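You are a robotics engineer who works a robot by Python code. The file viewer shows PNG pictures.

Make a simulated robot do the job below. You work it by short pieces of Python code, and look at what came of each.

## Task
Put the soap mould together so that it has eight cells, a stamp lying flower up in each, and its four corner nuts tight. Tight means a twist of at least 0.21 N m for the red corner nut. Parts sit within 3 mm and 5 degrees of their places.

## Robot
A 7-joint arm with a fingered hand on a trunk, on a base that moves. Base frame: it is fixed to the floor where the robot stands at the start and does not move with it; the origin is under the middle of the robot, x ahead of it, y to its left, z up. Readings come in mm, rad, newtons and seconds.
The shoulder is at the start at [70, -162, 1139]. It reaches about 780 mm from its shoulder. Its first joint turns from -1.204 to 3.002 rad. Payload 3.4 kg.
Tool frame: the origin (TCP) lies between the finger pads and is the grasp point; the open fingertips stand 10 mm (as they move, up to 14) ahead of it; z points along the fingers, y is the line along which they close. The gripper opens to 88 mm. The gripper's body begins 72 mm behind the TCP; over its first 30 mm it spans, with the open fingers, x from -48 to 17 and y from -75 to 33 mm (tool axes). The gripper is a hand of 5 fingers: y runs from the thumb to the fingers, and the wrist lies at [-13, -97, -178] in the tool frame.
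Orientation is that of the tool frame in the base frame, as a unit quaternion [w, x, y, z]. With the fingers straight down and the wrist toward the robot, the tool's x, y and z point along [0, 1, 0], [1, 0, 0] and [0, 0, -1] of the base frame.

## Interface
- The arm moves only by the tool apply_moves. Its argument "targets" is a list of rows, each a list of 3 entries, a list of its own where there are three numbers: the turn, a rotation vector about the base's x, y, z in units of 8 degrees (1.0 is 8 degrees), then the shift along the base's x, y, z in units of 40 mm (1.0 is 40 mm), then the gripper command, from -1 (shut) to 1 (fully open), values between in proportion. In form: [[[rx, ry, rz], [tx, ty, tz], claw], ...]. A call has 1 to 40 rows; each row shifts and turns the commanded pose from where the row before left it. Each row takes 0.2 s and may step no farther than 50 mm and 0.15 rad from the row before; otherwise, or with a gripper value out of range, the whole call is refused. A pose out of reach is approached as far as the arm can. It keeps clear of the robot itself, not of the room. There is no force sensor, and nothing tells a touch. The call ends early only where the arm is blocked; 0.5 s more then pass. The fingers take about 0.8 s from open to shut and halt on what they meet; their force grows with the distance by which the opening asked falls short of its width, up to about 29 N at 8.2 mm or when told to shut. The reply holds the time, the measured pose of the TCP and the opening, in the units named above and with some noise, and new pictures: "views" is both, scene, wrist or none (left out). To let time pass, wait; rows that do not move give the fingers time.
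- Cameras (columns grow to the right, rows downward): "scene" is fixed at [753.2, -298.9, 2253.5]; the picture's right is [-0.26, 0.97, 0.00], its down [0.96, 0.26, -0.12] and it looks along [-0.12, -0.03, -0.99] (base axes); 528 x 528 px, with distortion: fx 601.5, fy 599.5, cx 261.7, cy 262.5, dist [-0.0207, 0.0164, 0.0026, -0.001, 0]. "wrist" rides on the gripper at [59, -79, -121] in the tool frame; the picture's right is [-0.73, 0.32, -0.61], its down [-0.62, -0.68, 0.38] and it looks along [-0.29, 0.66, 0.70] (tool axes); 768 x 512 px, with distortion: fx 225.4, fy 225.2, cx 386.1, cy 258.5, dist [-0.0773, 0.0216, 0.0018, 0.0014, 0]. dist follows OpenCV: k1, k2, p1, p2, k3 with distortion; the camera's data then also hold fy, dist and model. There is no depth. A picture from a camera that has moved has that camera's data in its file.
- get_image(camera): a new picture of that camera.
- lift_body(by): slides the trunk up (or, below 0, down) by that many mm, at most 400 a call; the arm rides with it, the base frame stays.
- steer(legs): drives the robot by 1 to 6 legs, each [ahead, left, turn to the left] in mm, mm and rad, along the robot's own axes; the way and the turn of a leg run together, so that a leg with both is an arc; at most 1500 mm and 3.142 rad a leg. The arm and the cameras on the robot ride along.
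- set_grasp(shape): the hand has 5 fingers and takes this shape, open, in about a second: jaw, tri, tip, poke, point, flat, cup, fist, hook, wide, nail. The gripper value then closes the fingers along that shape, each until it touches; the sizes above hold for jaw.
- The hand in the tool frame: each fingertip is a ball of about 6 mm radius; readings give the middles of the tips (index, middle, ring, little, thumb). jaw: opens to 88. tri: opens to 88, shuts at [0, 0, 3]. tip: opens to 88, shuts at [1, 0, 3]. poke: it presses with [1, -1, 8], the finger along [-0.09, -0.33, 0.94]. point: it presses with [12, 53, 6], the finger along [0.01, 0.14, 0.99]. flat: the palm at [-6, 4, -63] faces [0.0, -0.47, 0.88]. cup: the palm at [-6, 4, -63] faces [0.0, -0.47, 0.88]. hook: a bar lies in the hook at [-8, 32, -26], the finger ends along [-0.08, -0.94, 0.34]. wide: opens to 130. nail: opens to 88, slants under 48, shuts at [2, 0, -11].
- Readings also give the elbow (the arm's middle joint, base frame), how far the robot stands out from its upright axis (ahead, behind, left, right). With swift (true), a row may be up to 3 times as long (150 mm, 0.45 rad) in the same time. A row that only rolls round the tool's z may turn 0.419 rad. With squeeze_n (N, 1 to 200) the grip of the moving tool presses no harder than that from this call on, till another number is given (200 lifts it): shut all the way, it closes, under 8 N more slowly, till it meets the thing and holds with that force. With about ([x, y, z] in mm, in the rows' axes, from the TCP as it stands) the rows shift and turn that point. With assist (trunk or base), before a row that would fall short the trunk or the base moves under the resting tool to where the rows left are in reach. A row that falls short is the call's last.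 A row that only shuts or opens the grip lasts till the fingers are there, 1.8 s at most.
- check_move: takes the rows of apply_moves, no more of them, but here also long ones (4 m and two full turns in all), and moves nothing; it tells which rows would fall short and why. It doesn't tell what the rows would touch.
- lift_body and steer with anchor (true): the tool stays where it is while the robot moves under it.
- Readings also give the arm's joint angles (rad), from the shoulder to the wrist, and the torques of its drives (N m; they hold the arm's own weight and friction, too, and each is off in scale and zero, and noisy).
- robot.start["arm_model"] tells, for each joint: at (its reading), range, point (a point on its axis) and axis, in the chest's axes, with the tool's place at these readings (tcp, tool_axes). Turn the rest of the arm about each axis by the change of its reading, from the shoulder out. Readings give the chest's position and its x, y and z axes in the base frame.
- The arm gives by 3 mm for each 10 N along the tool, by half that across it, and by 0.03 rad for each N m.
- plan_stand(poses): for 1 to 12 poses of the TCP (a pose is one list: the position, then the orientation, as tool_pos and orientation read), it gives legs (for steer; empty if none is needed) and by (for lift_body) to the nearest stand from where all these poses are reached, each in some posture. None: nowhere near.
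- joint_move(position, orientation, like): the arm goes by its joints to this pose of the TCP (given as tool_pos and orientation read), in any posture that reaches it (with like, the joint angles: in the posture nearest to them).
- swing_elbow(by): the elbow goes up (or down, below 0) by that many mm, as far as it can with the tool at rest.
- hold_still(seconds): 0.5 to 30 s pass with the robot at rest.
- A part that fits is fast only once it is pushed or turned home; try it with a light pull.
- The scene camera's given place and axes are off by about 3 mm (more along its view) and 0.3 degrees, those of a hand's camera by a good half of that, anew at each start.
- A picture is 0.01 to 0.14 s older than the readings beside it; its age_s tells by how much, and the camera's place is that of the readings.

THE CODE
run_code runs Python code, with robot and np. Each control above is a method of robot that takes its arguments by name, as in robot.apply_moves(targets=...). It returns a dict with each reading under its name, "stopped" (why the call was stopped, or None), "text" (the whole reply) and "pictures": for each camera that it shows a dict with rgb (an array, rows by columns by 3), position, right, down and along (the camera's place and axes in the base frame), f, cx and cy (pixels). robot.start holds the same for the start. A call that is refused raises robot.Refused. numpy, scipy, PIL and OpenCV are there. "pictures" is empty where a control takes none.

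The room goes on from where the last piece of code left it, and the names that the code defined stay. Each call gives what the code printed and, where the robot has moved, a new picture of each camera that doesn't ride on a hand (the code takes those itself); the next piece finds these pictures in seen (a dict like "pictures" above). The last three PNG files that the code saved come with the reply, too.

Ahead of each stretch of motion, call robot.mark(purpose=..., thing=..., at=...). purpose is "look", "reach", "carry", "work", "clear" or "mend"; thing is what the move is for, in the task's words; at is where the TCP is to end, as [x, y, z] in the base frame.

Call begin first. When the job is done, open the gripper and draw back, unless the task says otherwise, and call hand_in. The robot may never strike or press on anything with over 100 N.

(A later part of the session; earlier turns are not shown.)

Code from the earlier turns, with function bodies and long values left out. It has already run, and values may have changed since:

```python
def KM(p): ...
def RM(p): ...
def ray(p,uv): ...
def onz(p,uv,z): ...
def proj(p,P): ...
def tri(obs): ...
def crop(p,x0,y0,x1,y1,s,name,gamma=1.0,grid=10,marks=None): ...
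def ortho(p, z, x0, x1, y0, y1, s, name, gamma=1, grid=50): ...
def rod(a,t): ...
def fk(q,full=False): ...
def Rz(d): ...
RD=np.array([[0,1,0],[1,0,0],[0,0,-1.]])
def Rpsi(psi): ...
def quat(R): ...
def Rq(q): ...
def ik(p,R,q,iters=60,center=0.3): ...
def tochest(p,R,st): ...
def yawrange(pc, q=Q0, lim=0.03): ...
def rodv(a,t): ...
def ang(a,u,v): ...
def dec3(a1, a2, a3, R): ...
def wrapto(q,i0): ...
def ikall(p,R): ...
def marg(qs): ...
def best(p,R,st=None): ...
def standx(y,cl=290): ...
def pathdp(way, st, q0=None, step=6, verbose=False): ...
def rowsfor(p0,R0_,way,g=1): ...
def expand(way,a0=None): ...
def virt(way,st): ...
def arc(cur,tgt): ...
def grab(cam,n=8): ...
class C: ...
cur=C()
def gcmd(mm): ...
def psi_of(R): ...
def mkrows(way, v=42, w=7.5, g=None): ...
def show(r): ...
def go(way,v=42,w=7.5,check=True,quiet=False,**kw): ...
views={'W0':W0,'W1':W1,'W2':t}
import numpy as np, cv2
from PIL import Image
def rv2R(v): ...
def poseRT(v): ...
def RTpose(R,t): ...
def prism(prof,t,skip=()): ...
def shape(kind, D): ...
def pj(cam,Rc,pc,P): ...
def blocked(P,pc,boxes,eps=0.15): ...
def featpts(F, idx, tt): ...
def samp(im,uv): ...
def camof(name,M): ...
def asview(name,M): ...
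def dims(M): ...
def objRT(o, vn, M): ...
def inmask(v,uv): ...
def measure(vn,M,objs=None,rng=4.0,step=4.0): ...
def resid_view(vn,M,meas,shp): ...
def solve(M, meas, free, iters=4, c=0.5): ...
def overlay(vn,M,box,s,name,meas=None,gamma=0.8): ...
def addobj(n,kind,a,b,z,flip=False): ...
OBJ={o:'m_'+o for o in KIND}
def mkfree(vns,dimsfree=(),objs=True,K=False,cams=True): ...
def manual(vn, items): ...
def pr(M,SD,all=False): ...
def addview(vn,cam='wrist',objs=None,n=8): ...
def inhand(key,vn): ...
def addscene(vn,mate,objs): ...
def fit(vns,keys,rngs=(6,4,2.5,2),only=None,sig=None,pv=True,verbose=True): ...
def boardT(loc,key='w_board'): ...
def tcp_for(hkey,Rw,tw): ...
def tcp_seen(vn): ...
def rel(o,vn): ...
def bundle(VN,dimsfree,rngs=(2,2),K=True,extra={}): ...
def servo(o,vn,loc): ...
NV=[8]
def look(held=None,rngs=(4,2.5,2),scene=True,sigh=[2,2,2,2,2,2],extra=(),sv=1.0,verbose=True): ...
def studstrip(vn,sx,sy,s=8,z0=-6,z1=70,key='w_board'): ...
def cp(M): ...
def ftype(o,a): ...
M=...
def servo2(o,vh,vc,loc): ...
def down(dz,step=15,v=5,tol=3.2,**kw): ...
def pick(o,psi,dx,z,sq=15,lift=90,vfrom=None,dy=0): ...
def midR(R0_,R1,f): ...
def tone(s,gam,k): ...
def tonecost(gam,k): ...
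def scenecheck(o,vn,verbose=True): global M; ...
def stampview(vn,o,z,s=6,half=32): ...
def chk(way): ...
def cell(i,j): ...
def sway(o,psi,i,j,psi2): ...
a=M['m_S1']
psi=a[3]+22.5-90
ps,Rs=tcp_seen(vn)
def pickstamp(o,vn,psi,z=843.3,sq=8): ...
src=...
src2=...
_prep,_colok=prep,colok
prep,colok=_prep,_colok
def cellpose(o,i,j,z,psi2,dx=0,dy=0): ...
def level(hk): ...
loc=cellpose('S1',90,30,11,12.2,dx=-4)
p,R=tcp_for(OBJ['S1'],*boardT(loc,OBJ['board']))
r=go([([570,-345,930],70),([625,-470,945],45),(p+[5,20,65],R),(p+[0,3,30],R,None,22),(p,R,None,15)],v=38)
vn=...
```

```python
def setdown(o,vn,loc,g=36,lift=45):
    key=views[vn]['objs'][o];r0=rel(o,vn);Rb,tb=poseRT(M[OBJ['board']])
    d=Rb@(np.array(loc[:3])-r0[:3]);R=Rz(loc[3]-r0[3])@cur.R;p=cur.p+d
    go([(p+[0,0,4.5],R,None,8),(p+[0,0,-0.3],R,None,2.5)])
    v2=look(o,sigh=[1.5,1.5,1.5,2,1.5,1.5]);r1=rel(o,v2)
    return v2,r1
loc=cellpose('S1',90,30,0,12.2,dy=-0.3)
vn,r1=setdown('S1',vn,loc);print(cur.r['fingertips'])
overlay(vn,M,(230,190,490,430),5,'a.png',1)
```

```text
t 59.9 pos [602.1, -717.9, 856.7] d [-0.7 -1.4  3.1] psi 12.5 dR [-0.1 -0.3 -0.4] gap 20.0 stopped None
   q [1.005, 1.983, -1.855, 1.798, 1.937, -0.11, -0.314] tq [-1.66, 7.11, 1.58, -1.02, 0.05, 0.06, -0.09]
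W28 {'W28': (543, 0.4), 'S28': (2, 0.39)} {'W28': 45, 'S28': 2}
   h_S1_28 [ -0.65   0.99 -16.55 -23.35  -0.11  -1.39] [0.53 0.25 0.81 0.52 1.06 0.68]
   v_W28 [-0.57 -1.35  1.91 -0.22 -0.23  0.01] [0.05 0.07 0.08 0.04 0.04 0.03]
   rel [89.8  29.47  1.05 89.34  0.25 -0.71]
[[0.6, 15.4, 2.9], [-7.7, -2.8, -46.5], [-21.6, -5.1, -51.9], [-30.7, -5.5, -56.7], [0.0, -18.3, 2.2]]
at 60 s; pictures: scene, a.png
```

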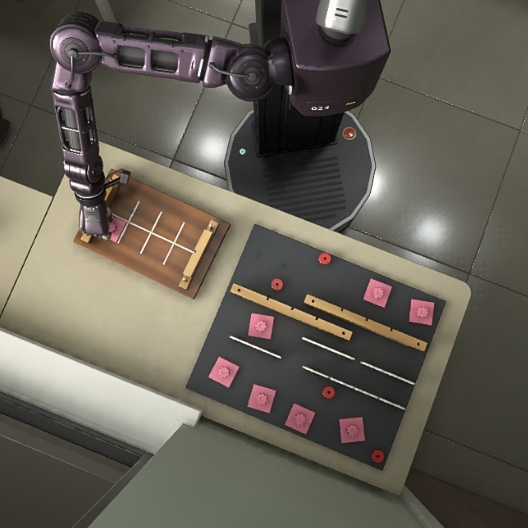

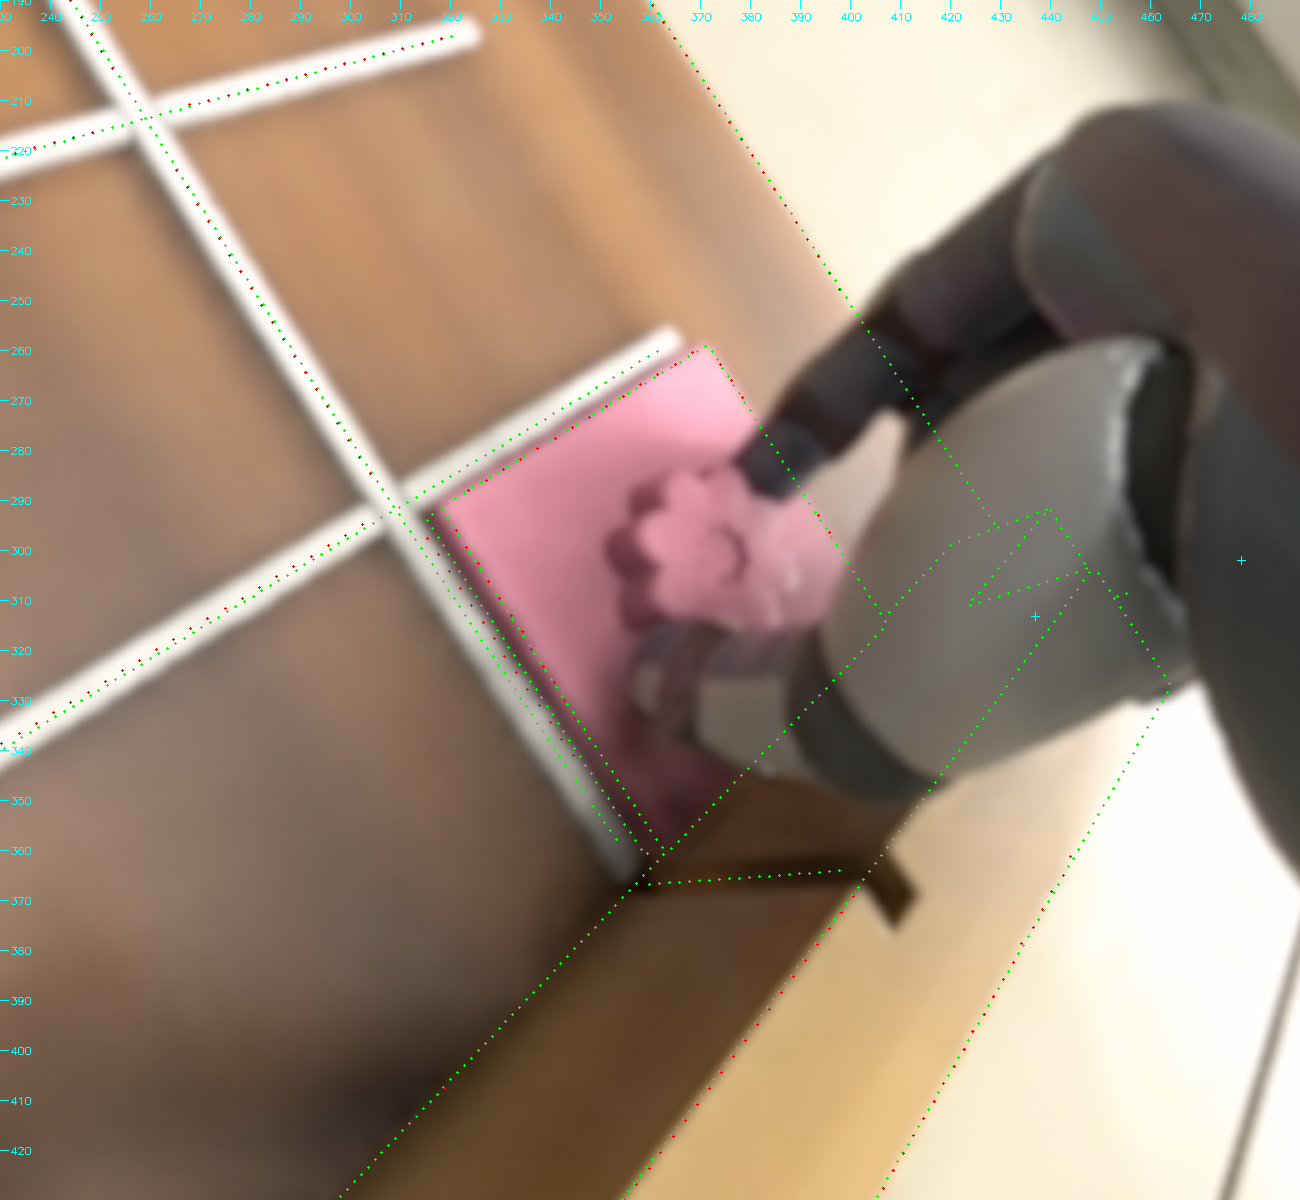

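```python
def release(o,vn,g=36,lift=45,tilt=True):
    M['b_'+o]=rel(o,vn);M['b_'+o][[4,5]]=0;M['b_'+o][2]=0.7
    robot.mark(purpose='clear',thing='stamp',at=[float(x) for x in cur.p+[0,0,lift]])
    go([(cur.p+[0,0,0.8],cur.R,gcmd(g)),(cur.p+[0,0,0.8],cur.R),(cur.p+[0,0,0.8],cur.R),(cur.p+[0,0,lift],cur.R,None,18)],squeeze_n=8)
    OBJ[o]='b_'+o
    return look(None,extra=[(o,[2,2,0,2,0,0]),('board',[1,1,0,.5,0,0])])
def overstamp(o,psi,via,ff=(1.5,1,-1)):
    a=M[OBJ[o]];robot.mark(purpose='reach',thing='stamp',at=[round(a[0]),round(a[1]),844])
    P=np.array([a[0],a[1],0])+ff
    r=go(via+[(P+[0,0,915],psi,gcmd(38)),(P+[0,0,866],psi,None,25)],v=40)
    if r is None: return None
    vn=look(None,extra=[(o,[2,2,0,2,0,0])],scene=False)
    ps,Rs=tcp_seen(vn);print('tcp-stamp',(ps-[*M[OBJ[o]][:2],0]).round(1),round(psi_of(Rs),1))
    return vn
def nearpsi(o,psi): 
    a=M[OBJ[o]][3]+22.5;return a+round((psi-a)/90)*90
v1=release('S1',vn,lift=60)
overlay(v1,M,(230,190,490,430),5,'a.png',1)
psi=nearpsi('S5',10)
vn=overstamp('S5',psi,[([680,-600,945],12),([800,-440,935],psi)])
overlay(vn,M,(240,200,500,440),5,'b.png',1)
```

```text
t 62.7 pos [602.0, -718.1, 915.3] d [-0.8 -1.6  1.7] psi 13.1 dR [0.3 0.3 0.2] gap 34.9 stopped None
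   q [0.977, 2.108, -1.667, 1.874, 1.953, -0.286, -0.298] tq [0.49, 6.99, 3.53, -1.7, -0.38, 0.31, 0.19]
W29 {'W29': (664, 0.39), 'S29': (134, 0.11)} {'W29': 0, 'S29': 0}
   v_W29 [-0.62 -0.79 -1.57  0.15 -0.04  0.19] [0.15 0.15 0.12 0.04 0.04 0.04]
   b_S1 [89.51 32.64  0.7  89.89  0.    0.  ] [0.23 0.24 0.   0.67 0.   0.  ]
   w_board2 [ 586.54 -624.96  839.89 -100.12    0.      0.  ] [0.1  0.12 0.   0.05 0.   0.  ]
t 66.8 pos [858.2, -372.8, 866.9] d [-0.7 -2.8  1.9] psi 11.0 dR [0.3 0.  0.3] gap 39.0 stopped None
   q [0.937, 0.808, -0.944, 1.237, 0.757, -1.011, 0.651] tq [11.16, 5.33, 4.26, 1.29, -0.11, 0.5, 0.02]
W30 {'W30': (445, 0.26)} {'W30': 0}
   v_W30 [ 0.18  0.1   0.67  0.05 -0.04  0.06] [0.03 0.09 0.16 0.06 0.05 0.02]
   m_S5 [ 857.33 -370.51    0.     78.47    0.      0.  ] [0.15 0.16 0.   0.34 0.   0.  ]
tcp-stamp [  0.7  -1.8 865.8] 11.0
at 67 s; pictures: scene, a.png, b.png
```

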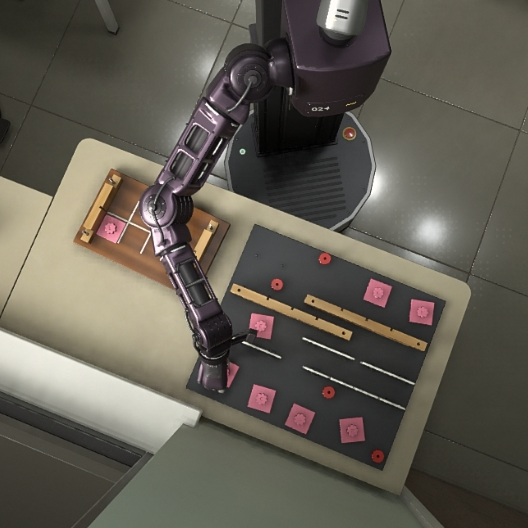

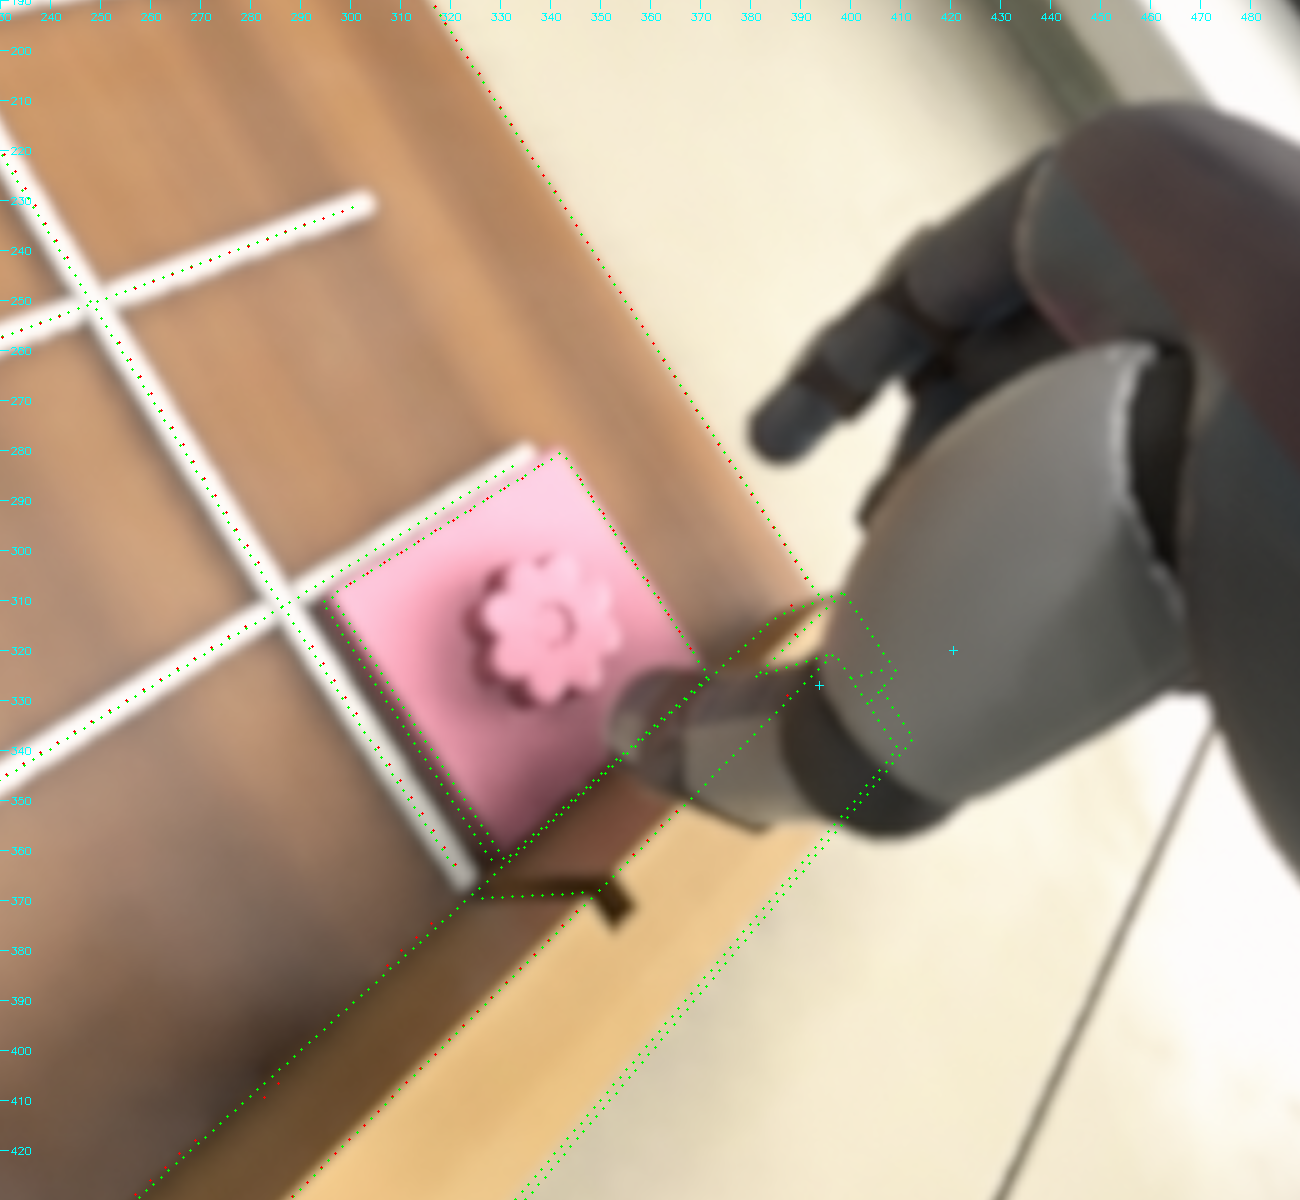

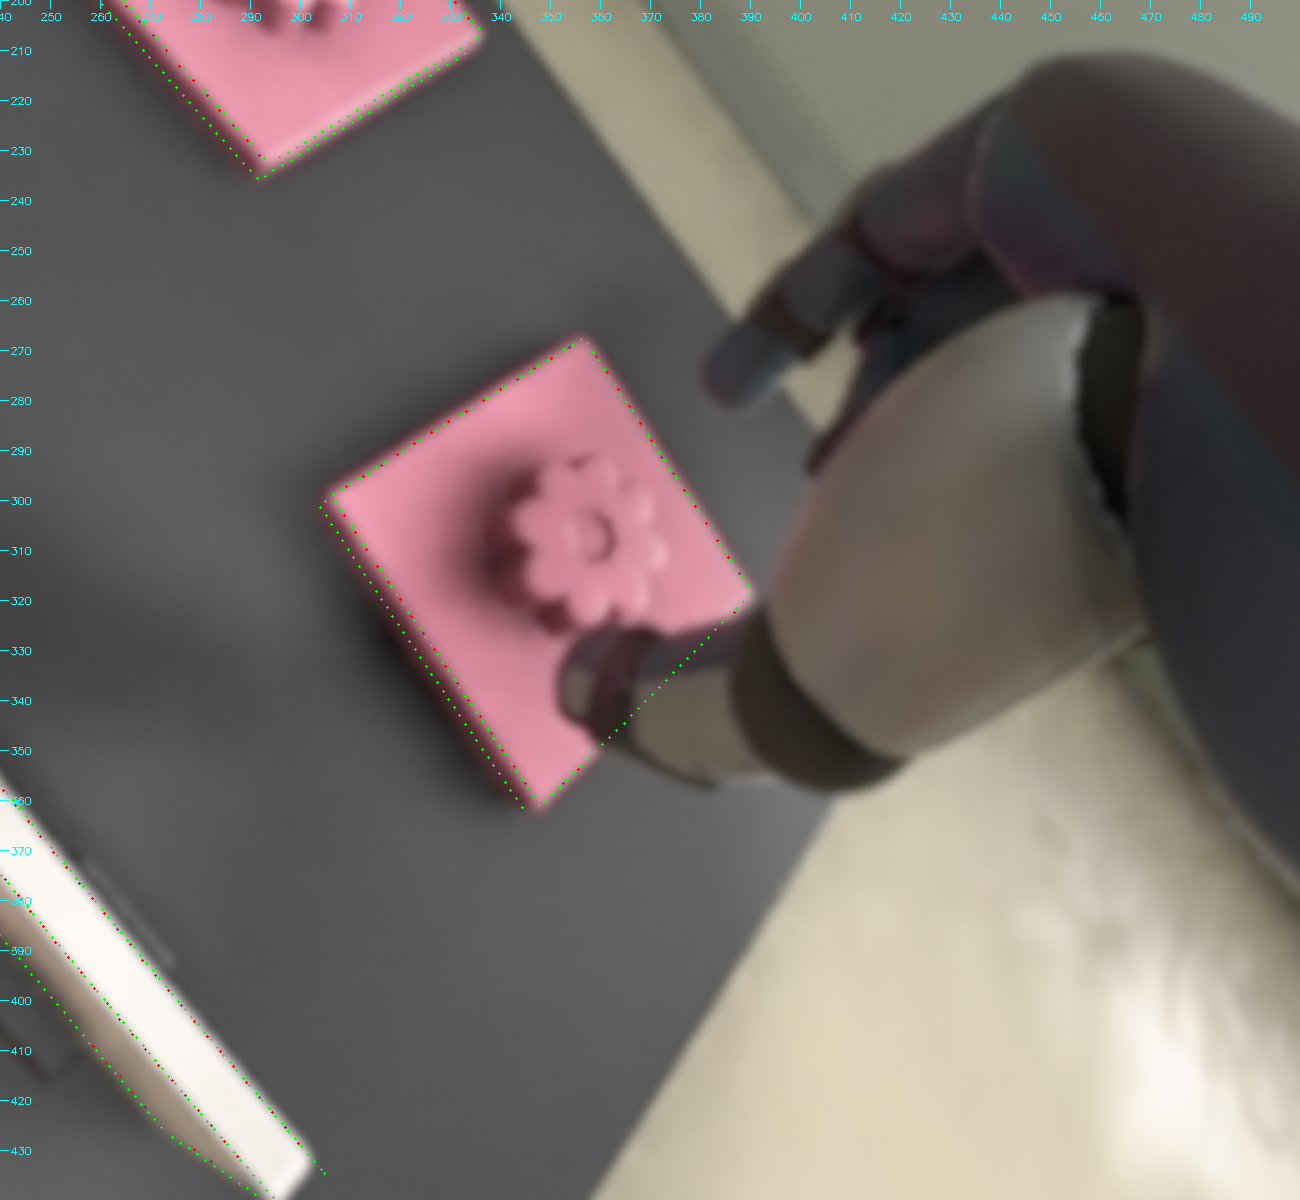

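```python
def scenefit(objs,box=(60,160,250,310),name='a.png',s=7):
    n=NV[0];NV[0]+=1;sn='S%d'%n
    addview(sn,'scene',dict(OBJ),n=4)
    held=[o for o,k in OBJ.items() if k[0]=='h']
    for o in held: views[sn]['objs'].pop(o)
    fr={OBJ[o]:([2,2,0,2,0,0],M[OBJ[o]].copy()) for o in objs};fr[OBJ['board']]=([2,2,0,1,0,0],M[OBJ['board']].copy())
    for rng in(2,1.5,1.2):
        me={sn:measure(sn,M,rng=rng,objs=list(objs)+['board'])};SD,st=solve(M,me,fr,c=.35)
    print(st)
    for k in fr: print('  ',k,M[k].round(2),SD[k][[0,1,3]].round(2))
    if name: overlay(sn,M,box,s,name,1)
    return sn
scenefit(['S1','B'],(70,170,170,260),s=12)
```

```text
{'S31': (146, 0.16)}
   b_S1 [89.51 32.78  0.7  90.06  0.    0.  ] [2.   0.35 1.06]
   b_B [128.19   0.07   0.   -90.07   0.     0.  ] [0.2  0.38 0.16]
   w_board2 [ 586.52 -625.08  839.89 -100.35    0.      0.  ] [0.15 0.15 0.08]
at 67 s; pictures: a.png
```

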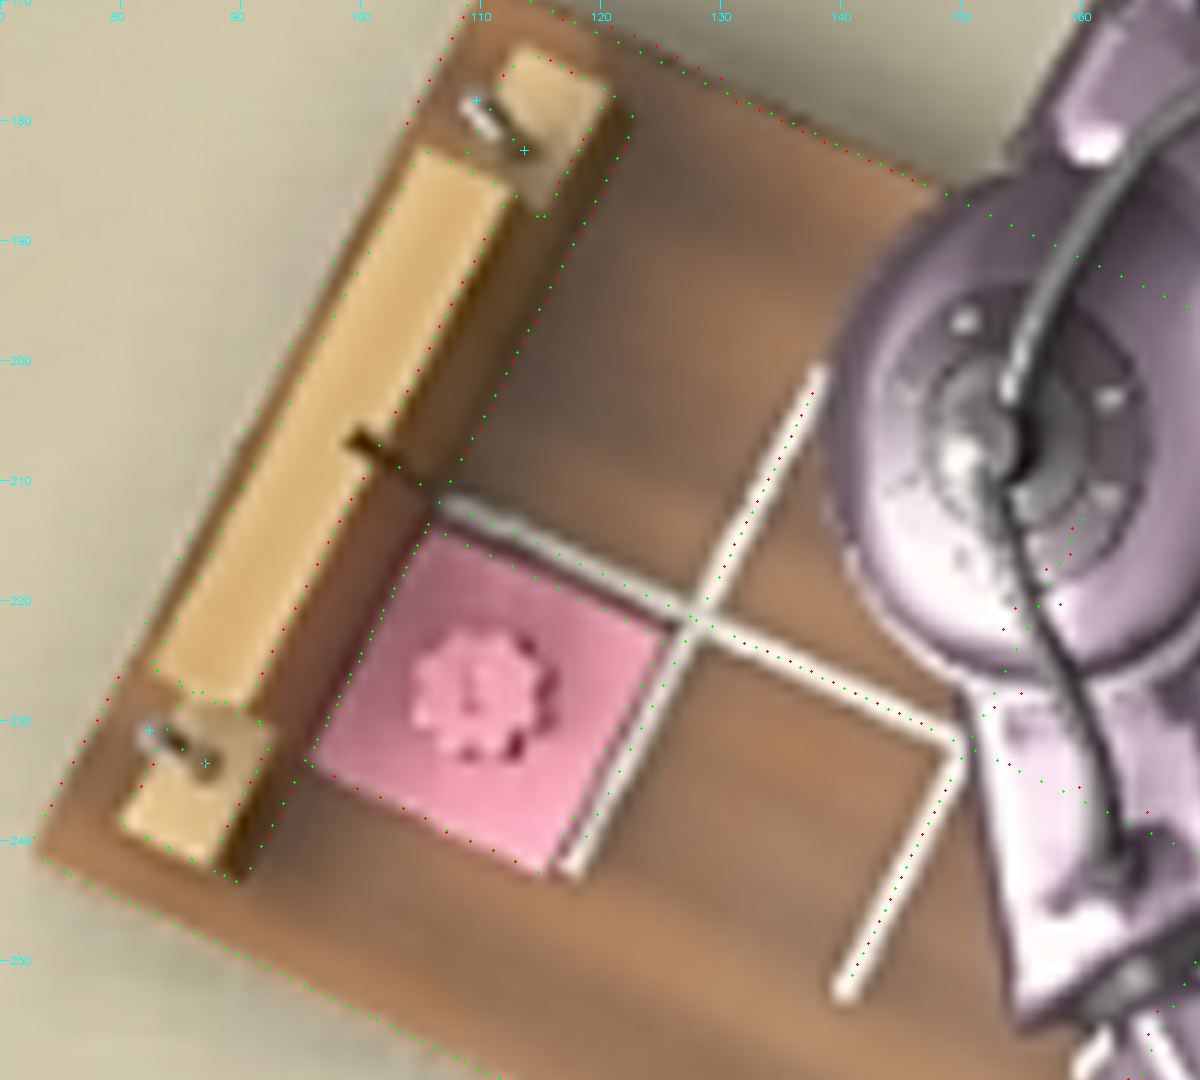

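```python
def carrystamp(o,i,j,psi2,via,dx=0,dy=0,ff=(1.5,3,-1.5),zh=11):
    b=cell(i,j);robot.mark(purpose='carry',thing='stamp',at=[round(b[0]),round(b[1]),857])
    r=go([(cur.p+[0,0,8],cur.R,None,8),(cur.p+[0,0,32],cur.R,None,24)]);print(r['fingertips'])
    vn=look(o,rngs=(5,3,2),sigh=[2,2,2,3,2,2],scene=False)
    if r['finger_gap']<12 or abs(M[OBJ[o]][2]+17)>4: print('BAD GRIP');return vn,False
    loc=cellpose(o,i,j,zh,psi2,dx=dx,dy=dy)
    p,R=tcp_for(OBJ[o],*boardT(loc,OBJ['board']));p=p+ff;print(np.round(loc,1),p.round(1),round(psi_of(R),1))
    r=go([(cur.p+[0,0,55],cur.R)]+via+[(p+[0,0,68],R),(p+[0,0,25],R,None,22),(p,R,None,13)],v=40)
    if r is None: return vn,False
    vn=look(o,sigh=[1.5,1.5,1.5,2,1.5,1.5]);scenecheck(o,vn)
    return vn,True
pickstamp('S5',vn,nearpsi('S5',10),z=845.8)
vn,ok=carrystamp('S5',90,-30,12.2,[([680,-600,945],12)],dx=-2.5)
overlay(vn,M,(230,190,490,430),5,'a.png',1)
```

```text
t 67.5 pos [858.9, -372.1, 846.2] d [-0.6 -3.8  1.2] psi 10.4 dR [ 0.3 -0.  -0.3] gap 39.0 stopped None
   q [0.913, 0.78, -0.951, 1.196, 0.724, -0.976, 0.665] tq [11.1, 5.13, 3.99, 1.47, -0.22, 0.5, 0.07]
t 69.0 pos [858.7, -372.0, 846.4] d [-0.8 -3.7  1.4] psi 10.6 dR [ 0.3 -0.  -0.1] gap 21.8 stopped None
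   q [0.913, 0.78, -0.951, 1.197, 0.724, -0.976, 0.665] tq [11.35, 4.85, 4.03, 1.16, -0.14, 0.46, 0.02]
[[-0.3, 17.0, 2.9], [-6.7, -2.5, -43.5], [-21.1, -6.0, -50.3], [-29.6, -7.3, -54.7], [-0.3, -16.3, 1.7]]
[ -1.2   0.3 -17.4 -22.5   0.    0. ]
t 70.0 pos [858.2, -368.7, 877.9] d [-1.3 -0.4  0.9] psi 10.6 dR [ 0.3 -0.  -0.1] gap 22.8 stopped None
   q [0.951, 0.808, -0.934, 1.265, 0.745, -1.058, 0.665] tq [12.07, 4.77, 4.34, 1.03, -0.11, 0.49, -0.02]
[[-0.3, 17.0, 2.9], [-6.5, -2.4, -48.6], [-21.1, -5.5, -54.0], [-31.5, -4.6, -58.4], [-0.3, -16.3, 1.7]]
W32 {'W32': (490, 0.27)} {'W32': 42}
   h_S5_32 [  0.75   2.02 -16.36 -21.08  -0.17   0.63] [0.68 0.9  1.31 1.   1.59 0.88]
   v_W32 [-0.39  0.71  0.09  0.03 -0.03  0.14] [0.04 0.09 0.18 0.05 0.05 0.02]
   rel [-301.78  220.49   22.04   89.78   -0.28    0.61]
[ 87.8 -30.1  11.   90.    0.    0. ] [ 542.1 -705.2  865.7] 10.7
t 74.9 pos [540.7, -707.2, 866.5] d [-1.4 -2.   0.8] psi 10.7 dR [ 0.2  0.  -0. ] gap 22.4 stopped None
   q [1.117, 2.176, -1.993, 2.028, 0.862, -0.106, 0.654] tq [-2.69, 5.32, 3.28, -0.53, 0.0, 0.45, 0.05]
W33 {'W33': (608, 0.43), 'S33': (3, 0.14)} {'W33': 22, 'S33': 3}
   h_S5_33 [  1.2    1.84 -17.64 -22.34   0.08   0.64] [0.69 1.39 0.86 0.84 1.37 1.31]
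   v_W33 [-0.92 -1.37  0.55 -0.22 -0.05 -0.15] [0.06 0.13 0.13 0.06 0.05 0.03]
   rel [ 88.94 -31.3    9.46  88.51   0.14   0.05]
   scene rel [ 89.5  -31.     9.46  89.82   0.13   0.05] board shift [0.11 0.03 0.06] {'S33': (129, 0.12)}
at 75 s; pictures: scene, a.png
```

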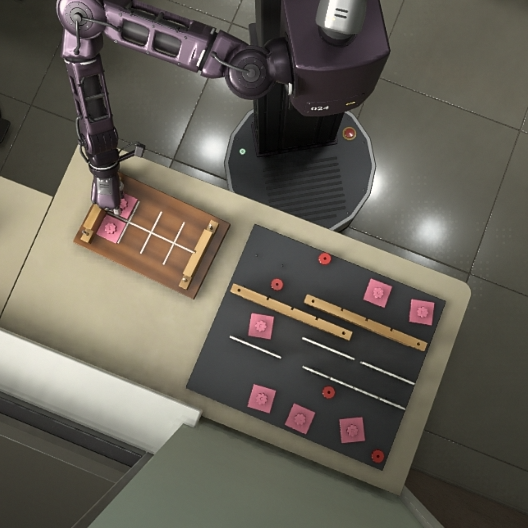

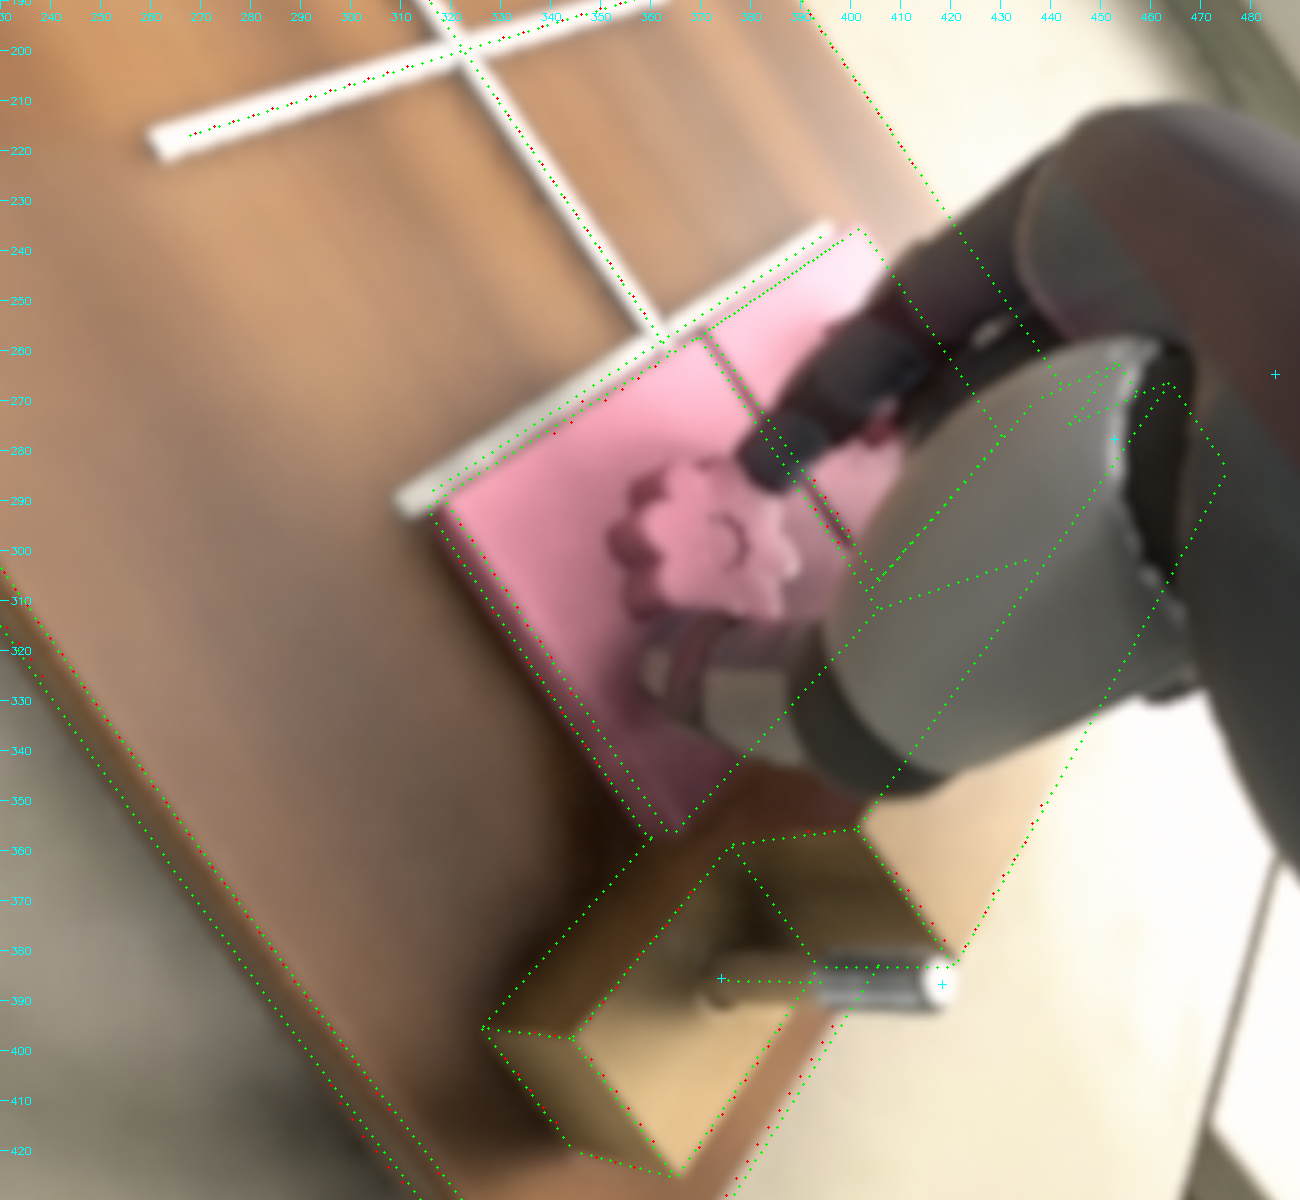

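```python
def setdown(o,vn,loc,zt=1.2):
    r0=rel(o,vn);Rb,tb=poseRT(M[OBJ['board']])
    d=Rb@(np.array([loc[0],loc[1],zt])-r0[:3]);R=Rz(loc[3]-r0[3])@cur.R;p=cur.p+d
    go([(p+[0,0,4],R,None,8),(p,R,None,2.5)])
    v2=look(o,sigh=[.7,.7,.7,1,1,1]);r1=rel(o,v2)
    return v2,r1
loc=cellpose('S5',90,-30,0,12.2,dy=0.5,dx=-0.3)
vn,r1=setdown('S5',vn,loc);print(cur.r['fingertips'])
overlay(vn,M,(270,220,450,400),6.5,'a.png',1)
```

```text
t 75.7 pos [542.7, -708.4, 859.7] d [-0.9 -1.9  2.2] psi 12.2 dR [ 0.2 -0.1 -0. ] gap 22.0 stopped None
   q [1.1, 2.147, -2.007, 1.993, 0.862, -0.063, 0.644] tq [-2.9, 4.38, 1.96, -0.87, -0.01, 0.29, 0.01]
W34 {'W34': (592, 0.42), 'S34': (4, 0.06)} {'W34': 22, 'S34': 4}
   h_S5_34 [  1.76   2.39 -17.4  -23.36   0.45   0.92] [0.31 0.26 0.54 0.75 0.93 0.88]
   v_W34 [ 0.   -2.19  0.61 -0.18 -0.06 -0.16] [0.05 0.12 0.12 0.06 0.05 0.02]
   rel [ 88.09 -28.51   3.19  89.03   0.7    0.27]
[[-0.3, 17.0, 2.9], [-6.5, -2.4, -48.6], [-21.6, -4.2, -55.2], [-30.8, -3.8, -59.4], [-0.3, -16.3, 1.7]]
at 76 s; pictures: scene, a.png
```

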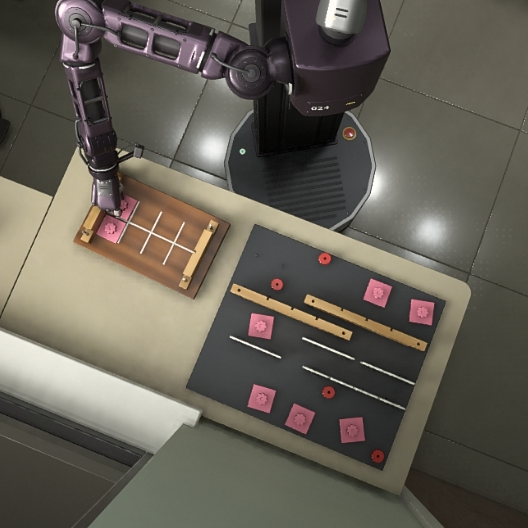

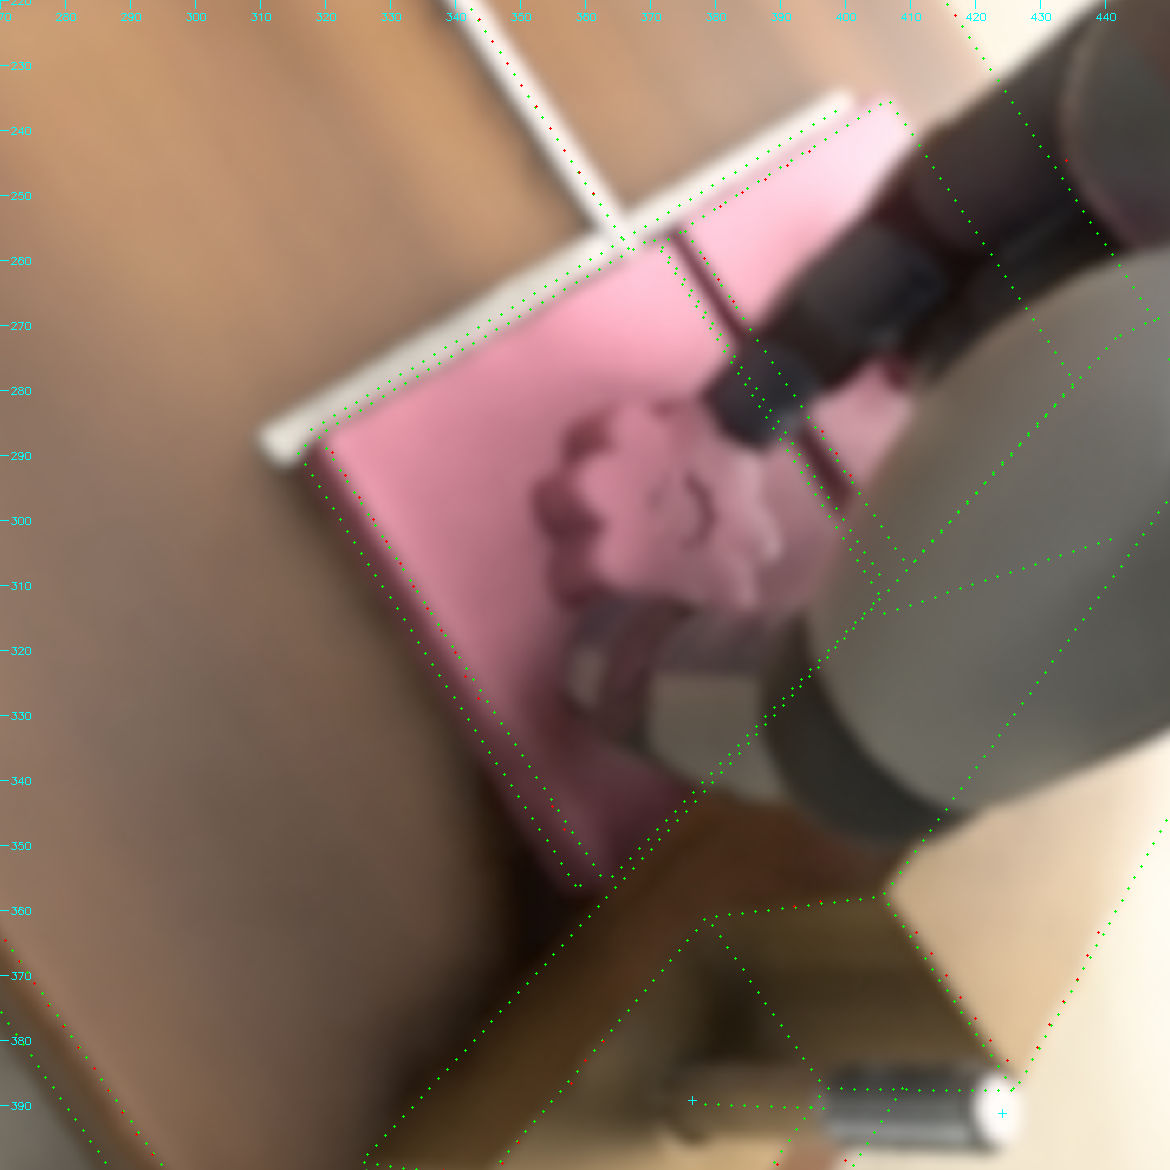

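```python
Rb,tb=poseRT(M[OBJ['board']])
for v in('W27','W28','W33','W34'): print(v,(Rb.T@(tcp_seen(v)[0]-tb)).round(2),(Rb.T@(views[v]['cmd'][0]-tb)).round(2),(Rb.T@(views[v]['tool'][0]-tb)).round(2))
def boardview(vn,z,box,s=8,name=None,gamma=0.8,lines=True):
    q=asview(vn,M);Rb,tb=poseRT(M[views[vn]['objs']['board']])
    # picture: right = -x board (left of robot), down = +y board
    X,Y=np.meshgrid(np.arange(box[1],box[0],-1/s),np.arange(box[2],box[3],1/s))
    uv=proj(q,np.c_[X.ravel(),Y.ravel(),np.full(X.size,z)]@Rb.T+tb).astype(np.float32).reshape(X.shape+(2,))
    o=(np.clip(cv2.remap(q['rgb'].astype(np.float32),uv[...,0],uv[...,1],cv2.INTER_CUBIC)/255,0,1)**gamma*255).astype(np.uint8).copy()
    if lines:
        for x in [a+b for a in(-120.35,-60.18,0,60.18,120.35) for b in(-2,2)]:
            c=int(round((box[1]-x)*s))
            if 0<=c<o.shape[1]: o[::7,c]=(0,200,0)
        for y in [a+b for a in(-60.18,0,60.18) for b in(-2,2)]:
            c=int(round((y-box[2])*s))
            if 0<=c<o.shape[0]: o[c,::7]=(0,200,0)
    if name: Image.fromarray(o).save(name)
    return o
Image.fromarray(np.hstack([boardview('S34',8,(45,130,-75,20),8),boardview('W34',8,(45,130,-75,20),8)])).save('a.png')
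overlay('W32',M,(270,220,450,400),6,'b.png',1)
```

```text
W27 [90.89 31.34 29.53] [86.97 32.06 27.29] [89.54 30.26 28.71]
W28 [90.51 30.75 17.59] [87.04 32.44 13.75] [88.51 32.   16.81]
W33 [ 91.09 -31.95  27.09] [ 86.74 -29.31  25.85] [ 89.01 -30.32  26.61]
W34 [ 91.05 -29.42  20.57] [ 87.77 -27.59  17.6 ] [ 89.83 -28.14  19.81]
at 76 s; pictures: a.png, b.png
```

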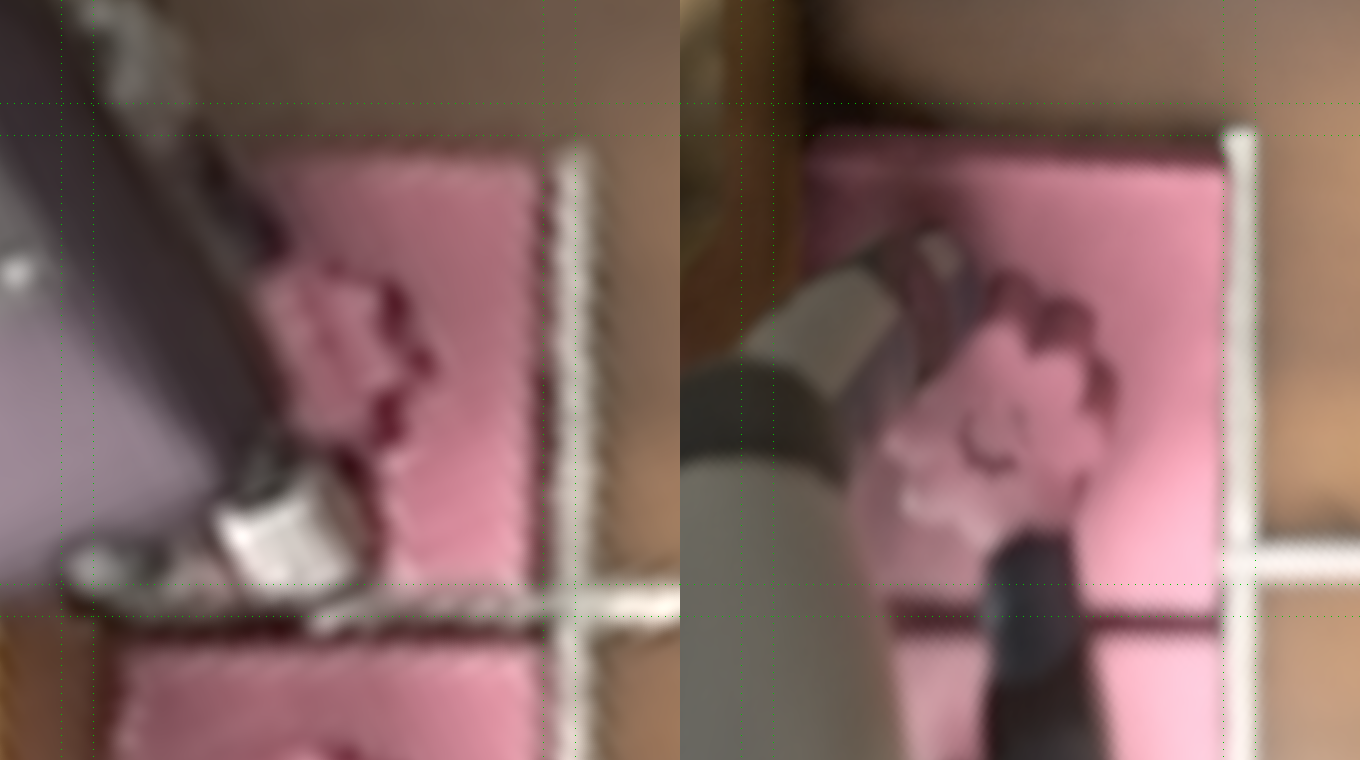

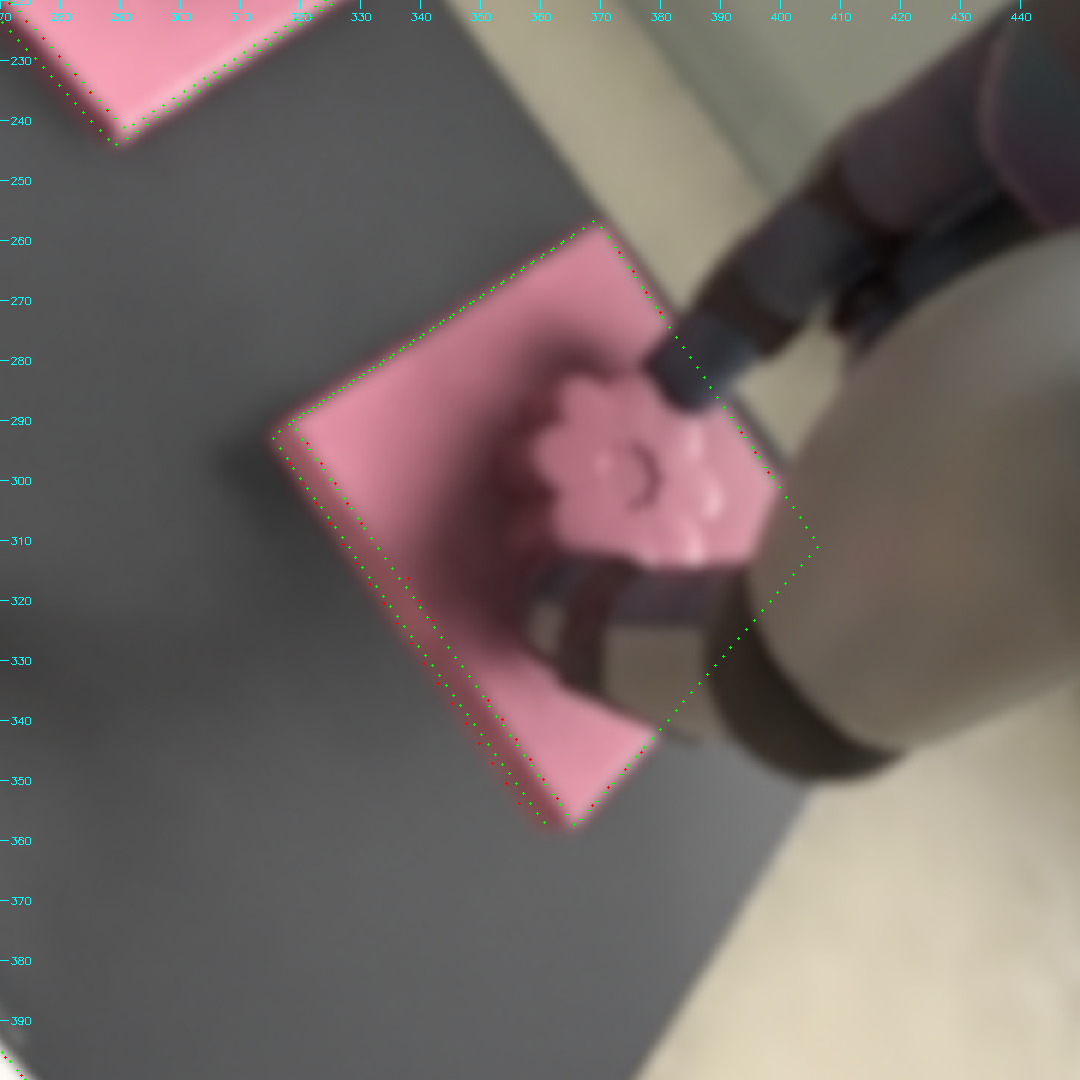

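```python
Rb,tb=poseRT(M[OBJ['board']])
p=cur.p+Rb@np.array([0.3,-2.2,0.6])
r=go([(p,cur.R),(p,cur.R),(p+[0,0,-2.0],cur.R)])
vn=look('S5',sigh=[.7,.7,.7,1,1,1])
print((Rb.T@(tcp_seen(vn)[0]-tb)).round(2))
Image.fromarray(np.hstack([boardview('S'+vn[1:],6.5,(45,130,-75,20),8),boardview(vn,6.5,(45,130,-75,20),8)])).save('a.png')
```

```text
t 76.6 pos [540.8, -707.7, 858.0] d [-0.6 -1.3  1.9] psi 12.2 dR [ 0.2 -0.1 -0. ] gap 21.9 stopped None
   q [1.114, 2.152, -2.019, 1.997, 0.855, -0.065, 0.642] tq [-3.58, 5.34, 1.38, -0.65, 0.0, 0.07, -0.04]
W35 {'W35': (610, 0.47), 'S35': (5, 0.23)} {'W35': 19, 'S35': 5}
   h_S5_35 [  1.57   2.47 -16.67 -24.04   1.03   0.51] [0.4  0.65 0.45 0.77 0.92 0.59]
   v_W35 [ 0.11 -1.81  0.06 -0.17 -0.1  -0.09] [0.05 0.12 0.12 0.06 0.05 0.02]
   rel [ 88.17 -30.33   2.47  88.34   1.27  -0.17]
[ 91.11 -31.03  19.12]
at 77 s; pictures: scene, a.png
```

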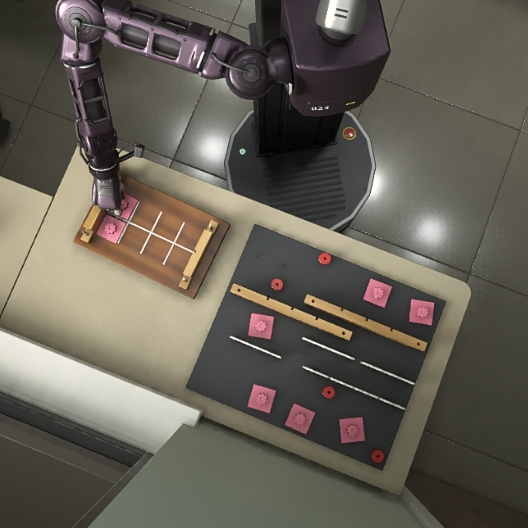

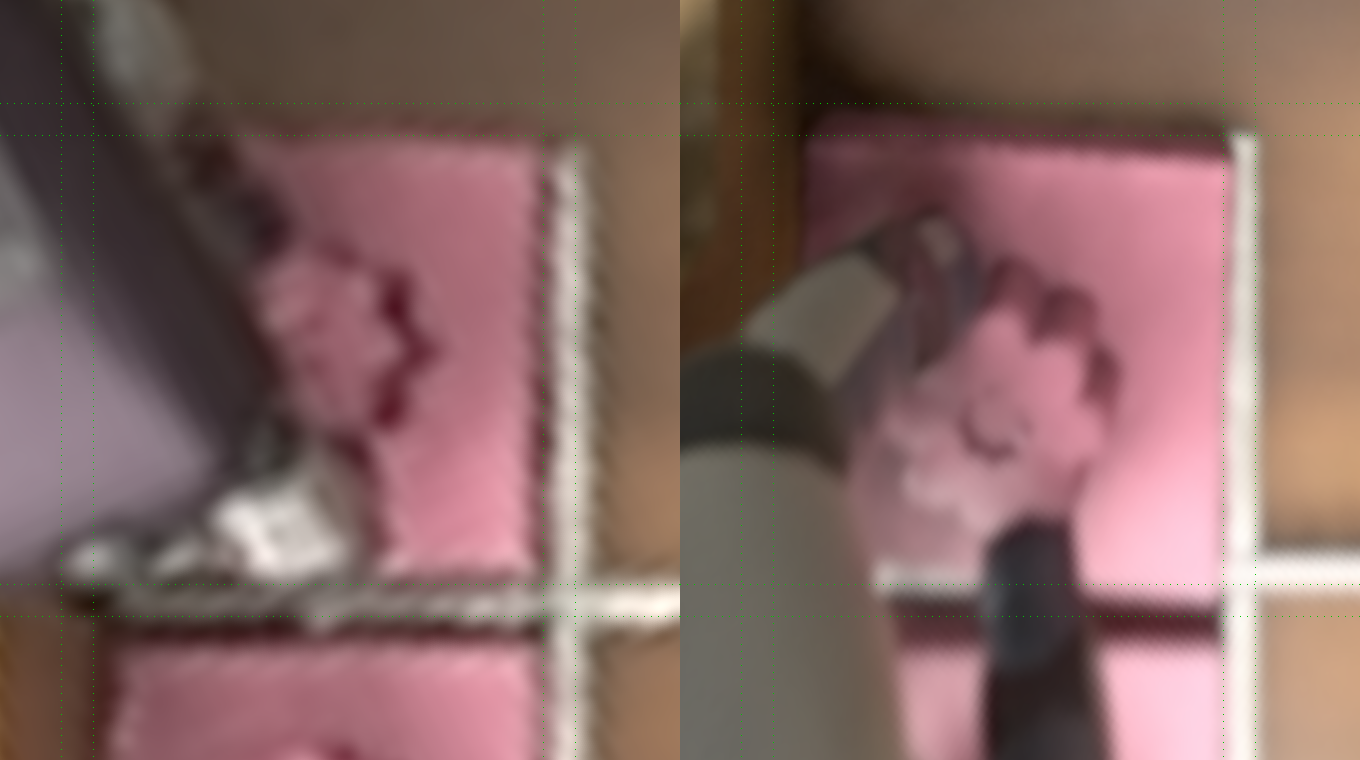

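```python
p=cur.p+Rb@np.array([1.8,0,2.5]);R=Rz(1.6)@cur.R
r=go([(p,R),(p,R),(p+[0,0,-2.8],R,None,1.5)])
vn=look('S5',sigh=[.7,.7,.7,1,1,1])
print((Rb.T@(tcp_seen(vn)[0]-tb)).round(2))
Image.fromarray(np.hstack([boardview('S'+vn[1:],6.5,(45,130,-75,20),8),boardview(vn,6.5,(45,130,-75,20),8)])).save('a.png')
```

```text
t 77.6 pos [539.7, -709.5, 857.3] d [-1.4 -1.4  1.5] psi 13.6 dR [ 0.2  0.3 -0.2] gap 21.5 stopped None
   q [1.045, 2.133, -1.993, 1.979, 0.866, -0.016, 0.637] tq [-2.98, 5.57, 2.66, -1.2, 0.07, 0.46, 0.01]
W36 {'W36': (585, 0.45), 'S36': (5, 0.14)} {'W36': 20, 'S36': 5}
   h_S5_36 [  1.15   2.64 -16.93 -23.29   0.6    0.18] [0.39 0.65 0.53 0.73 0.92 0.88]
   v_W36 [-0.65 -1.47 -0.21 -0.05 -0.36 -0.15] [0.05 0.13 0.12 0.06 0.05 0.02]
   rel [ 89.89 -31.27   0.8   90.6    0.83  -0.27]
[ 92.84 -31.38  17.72]
at 78 s; pictures: scene, a.png
```

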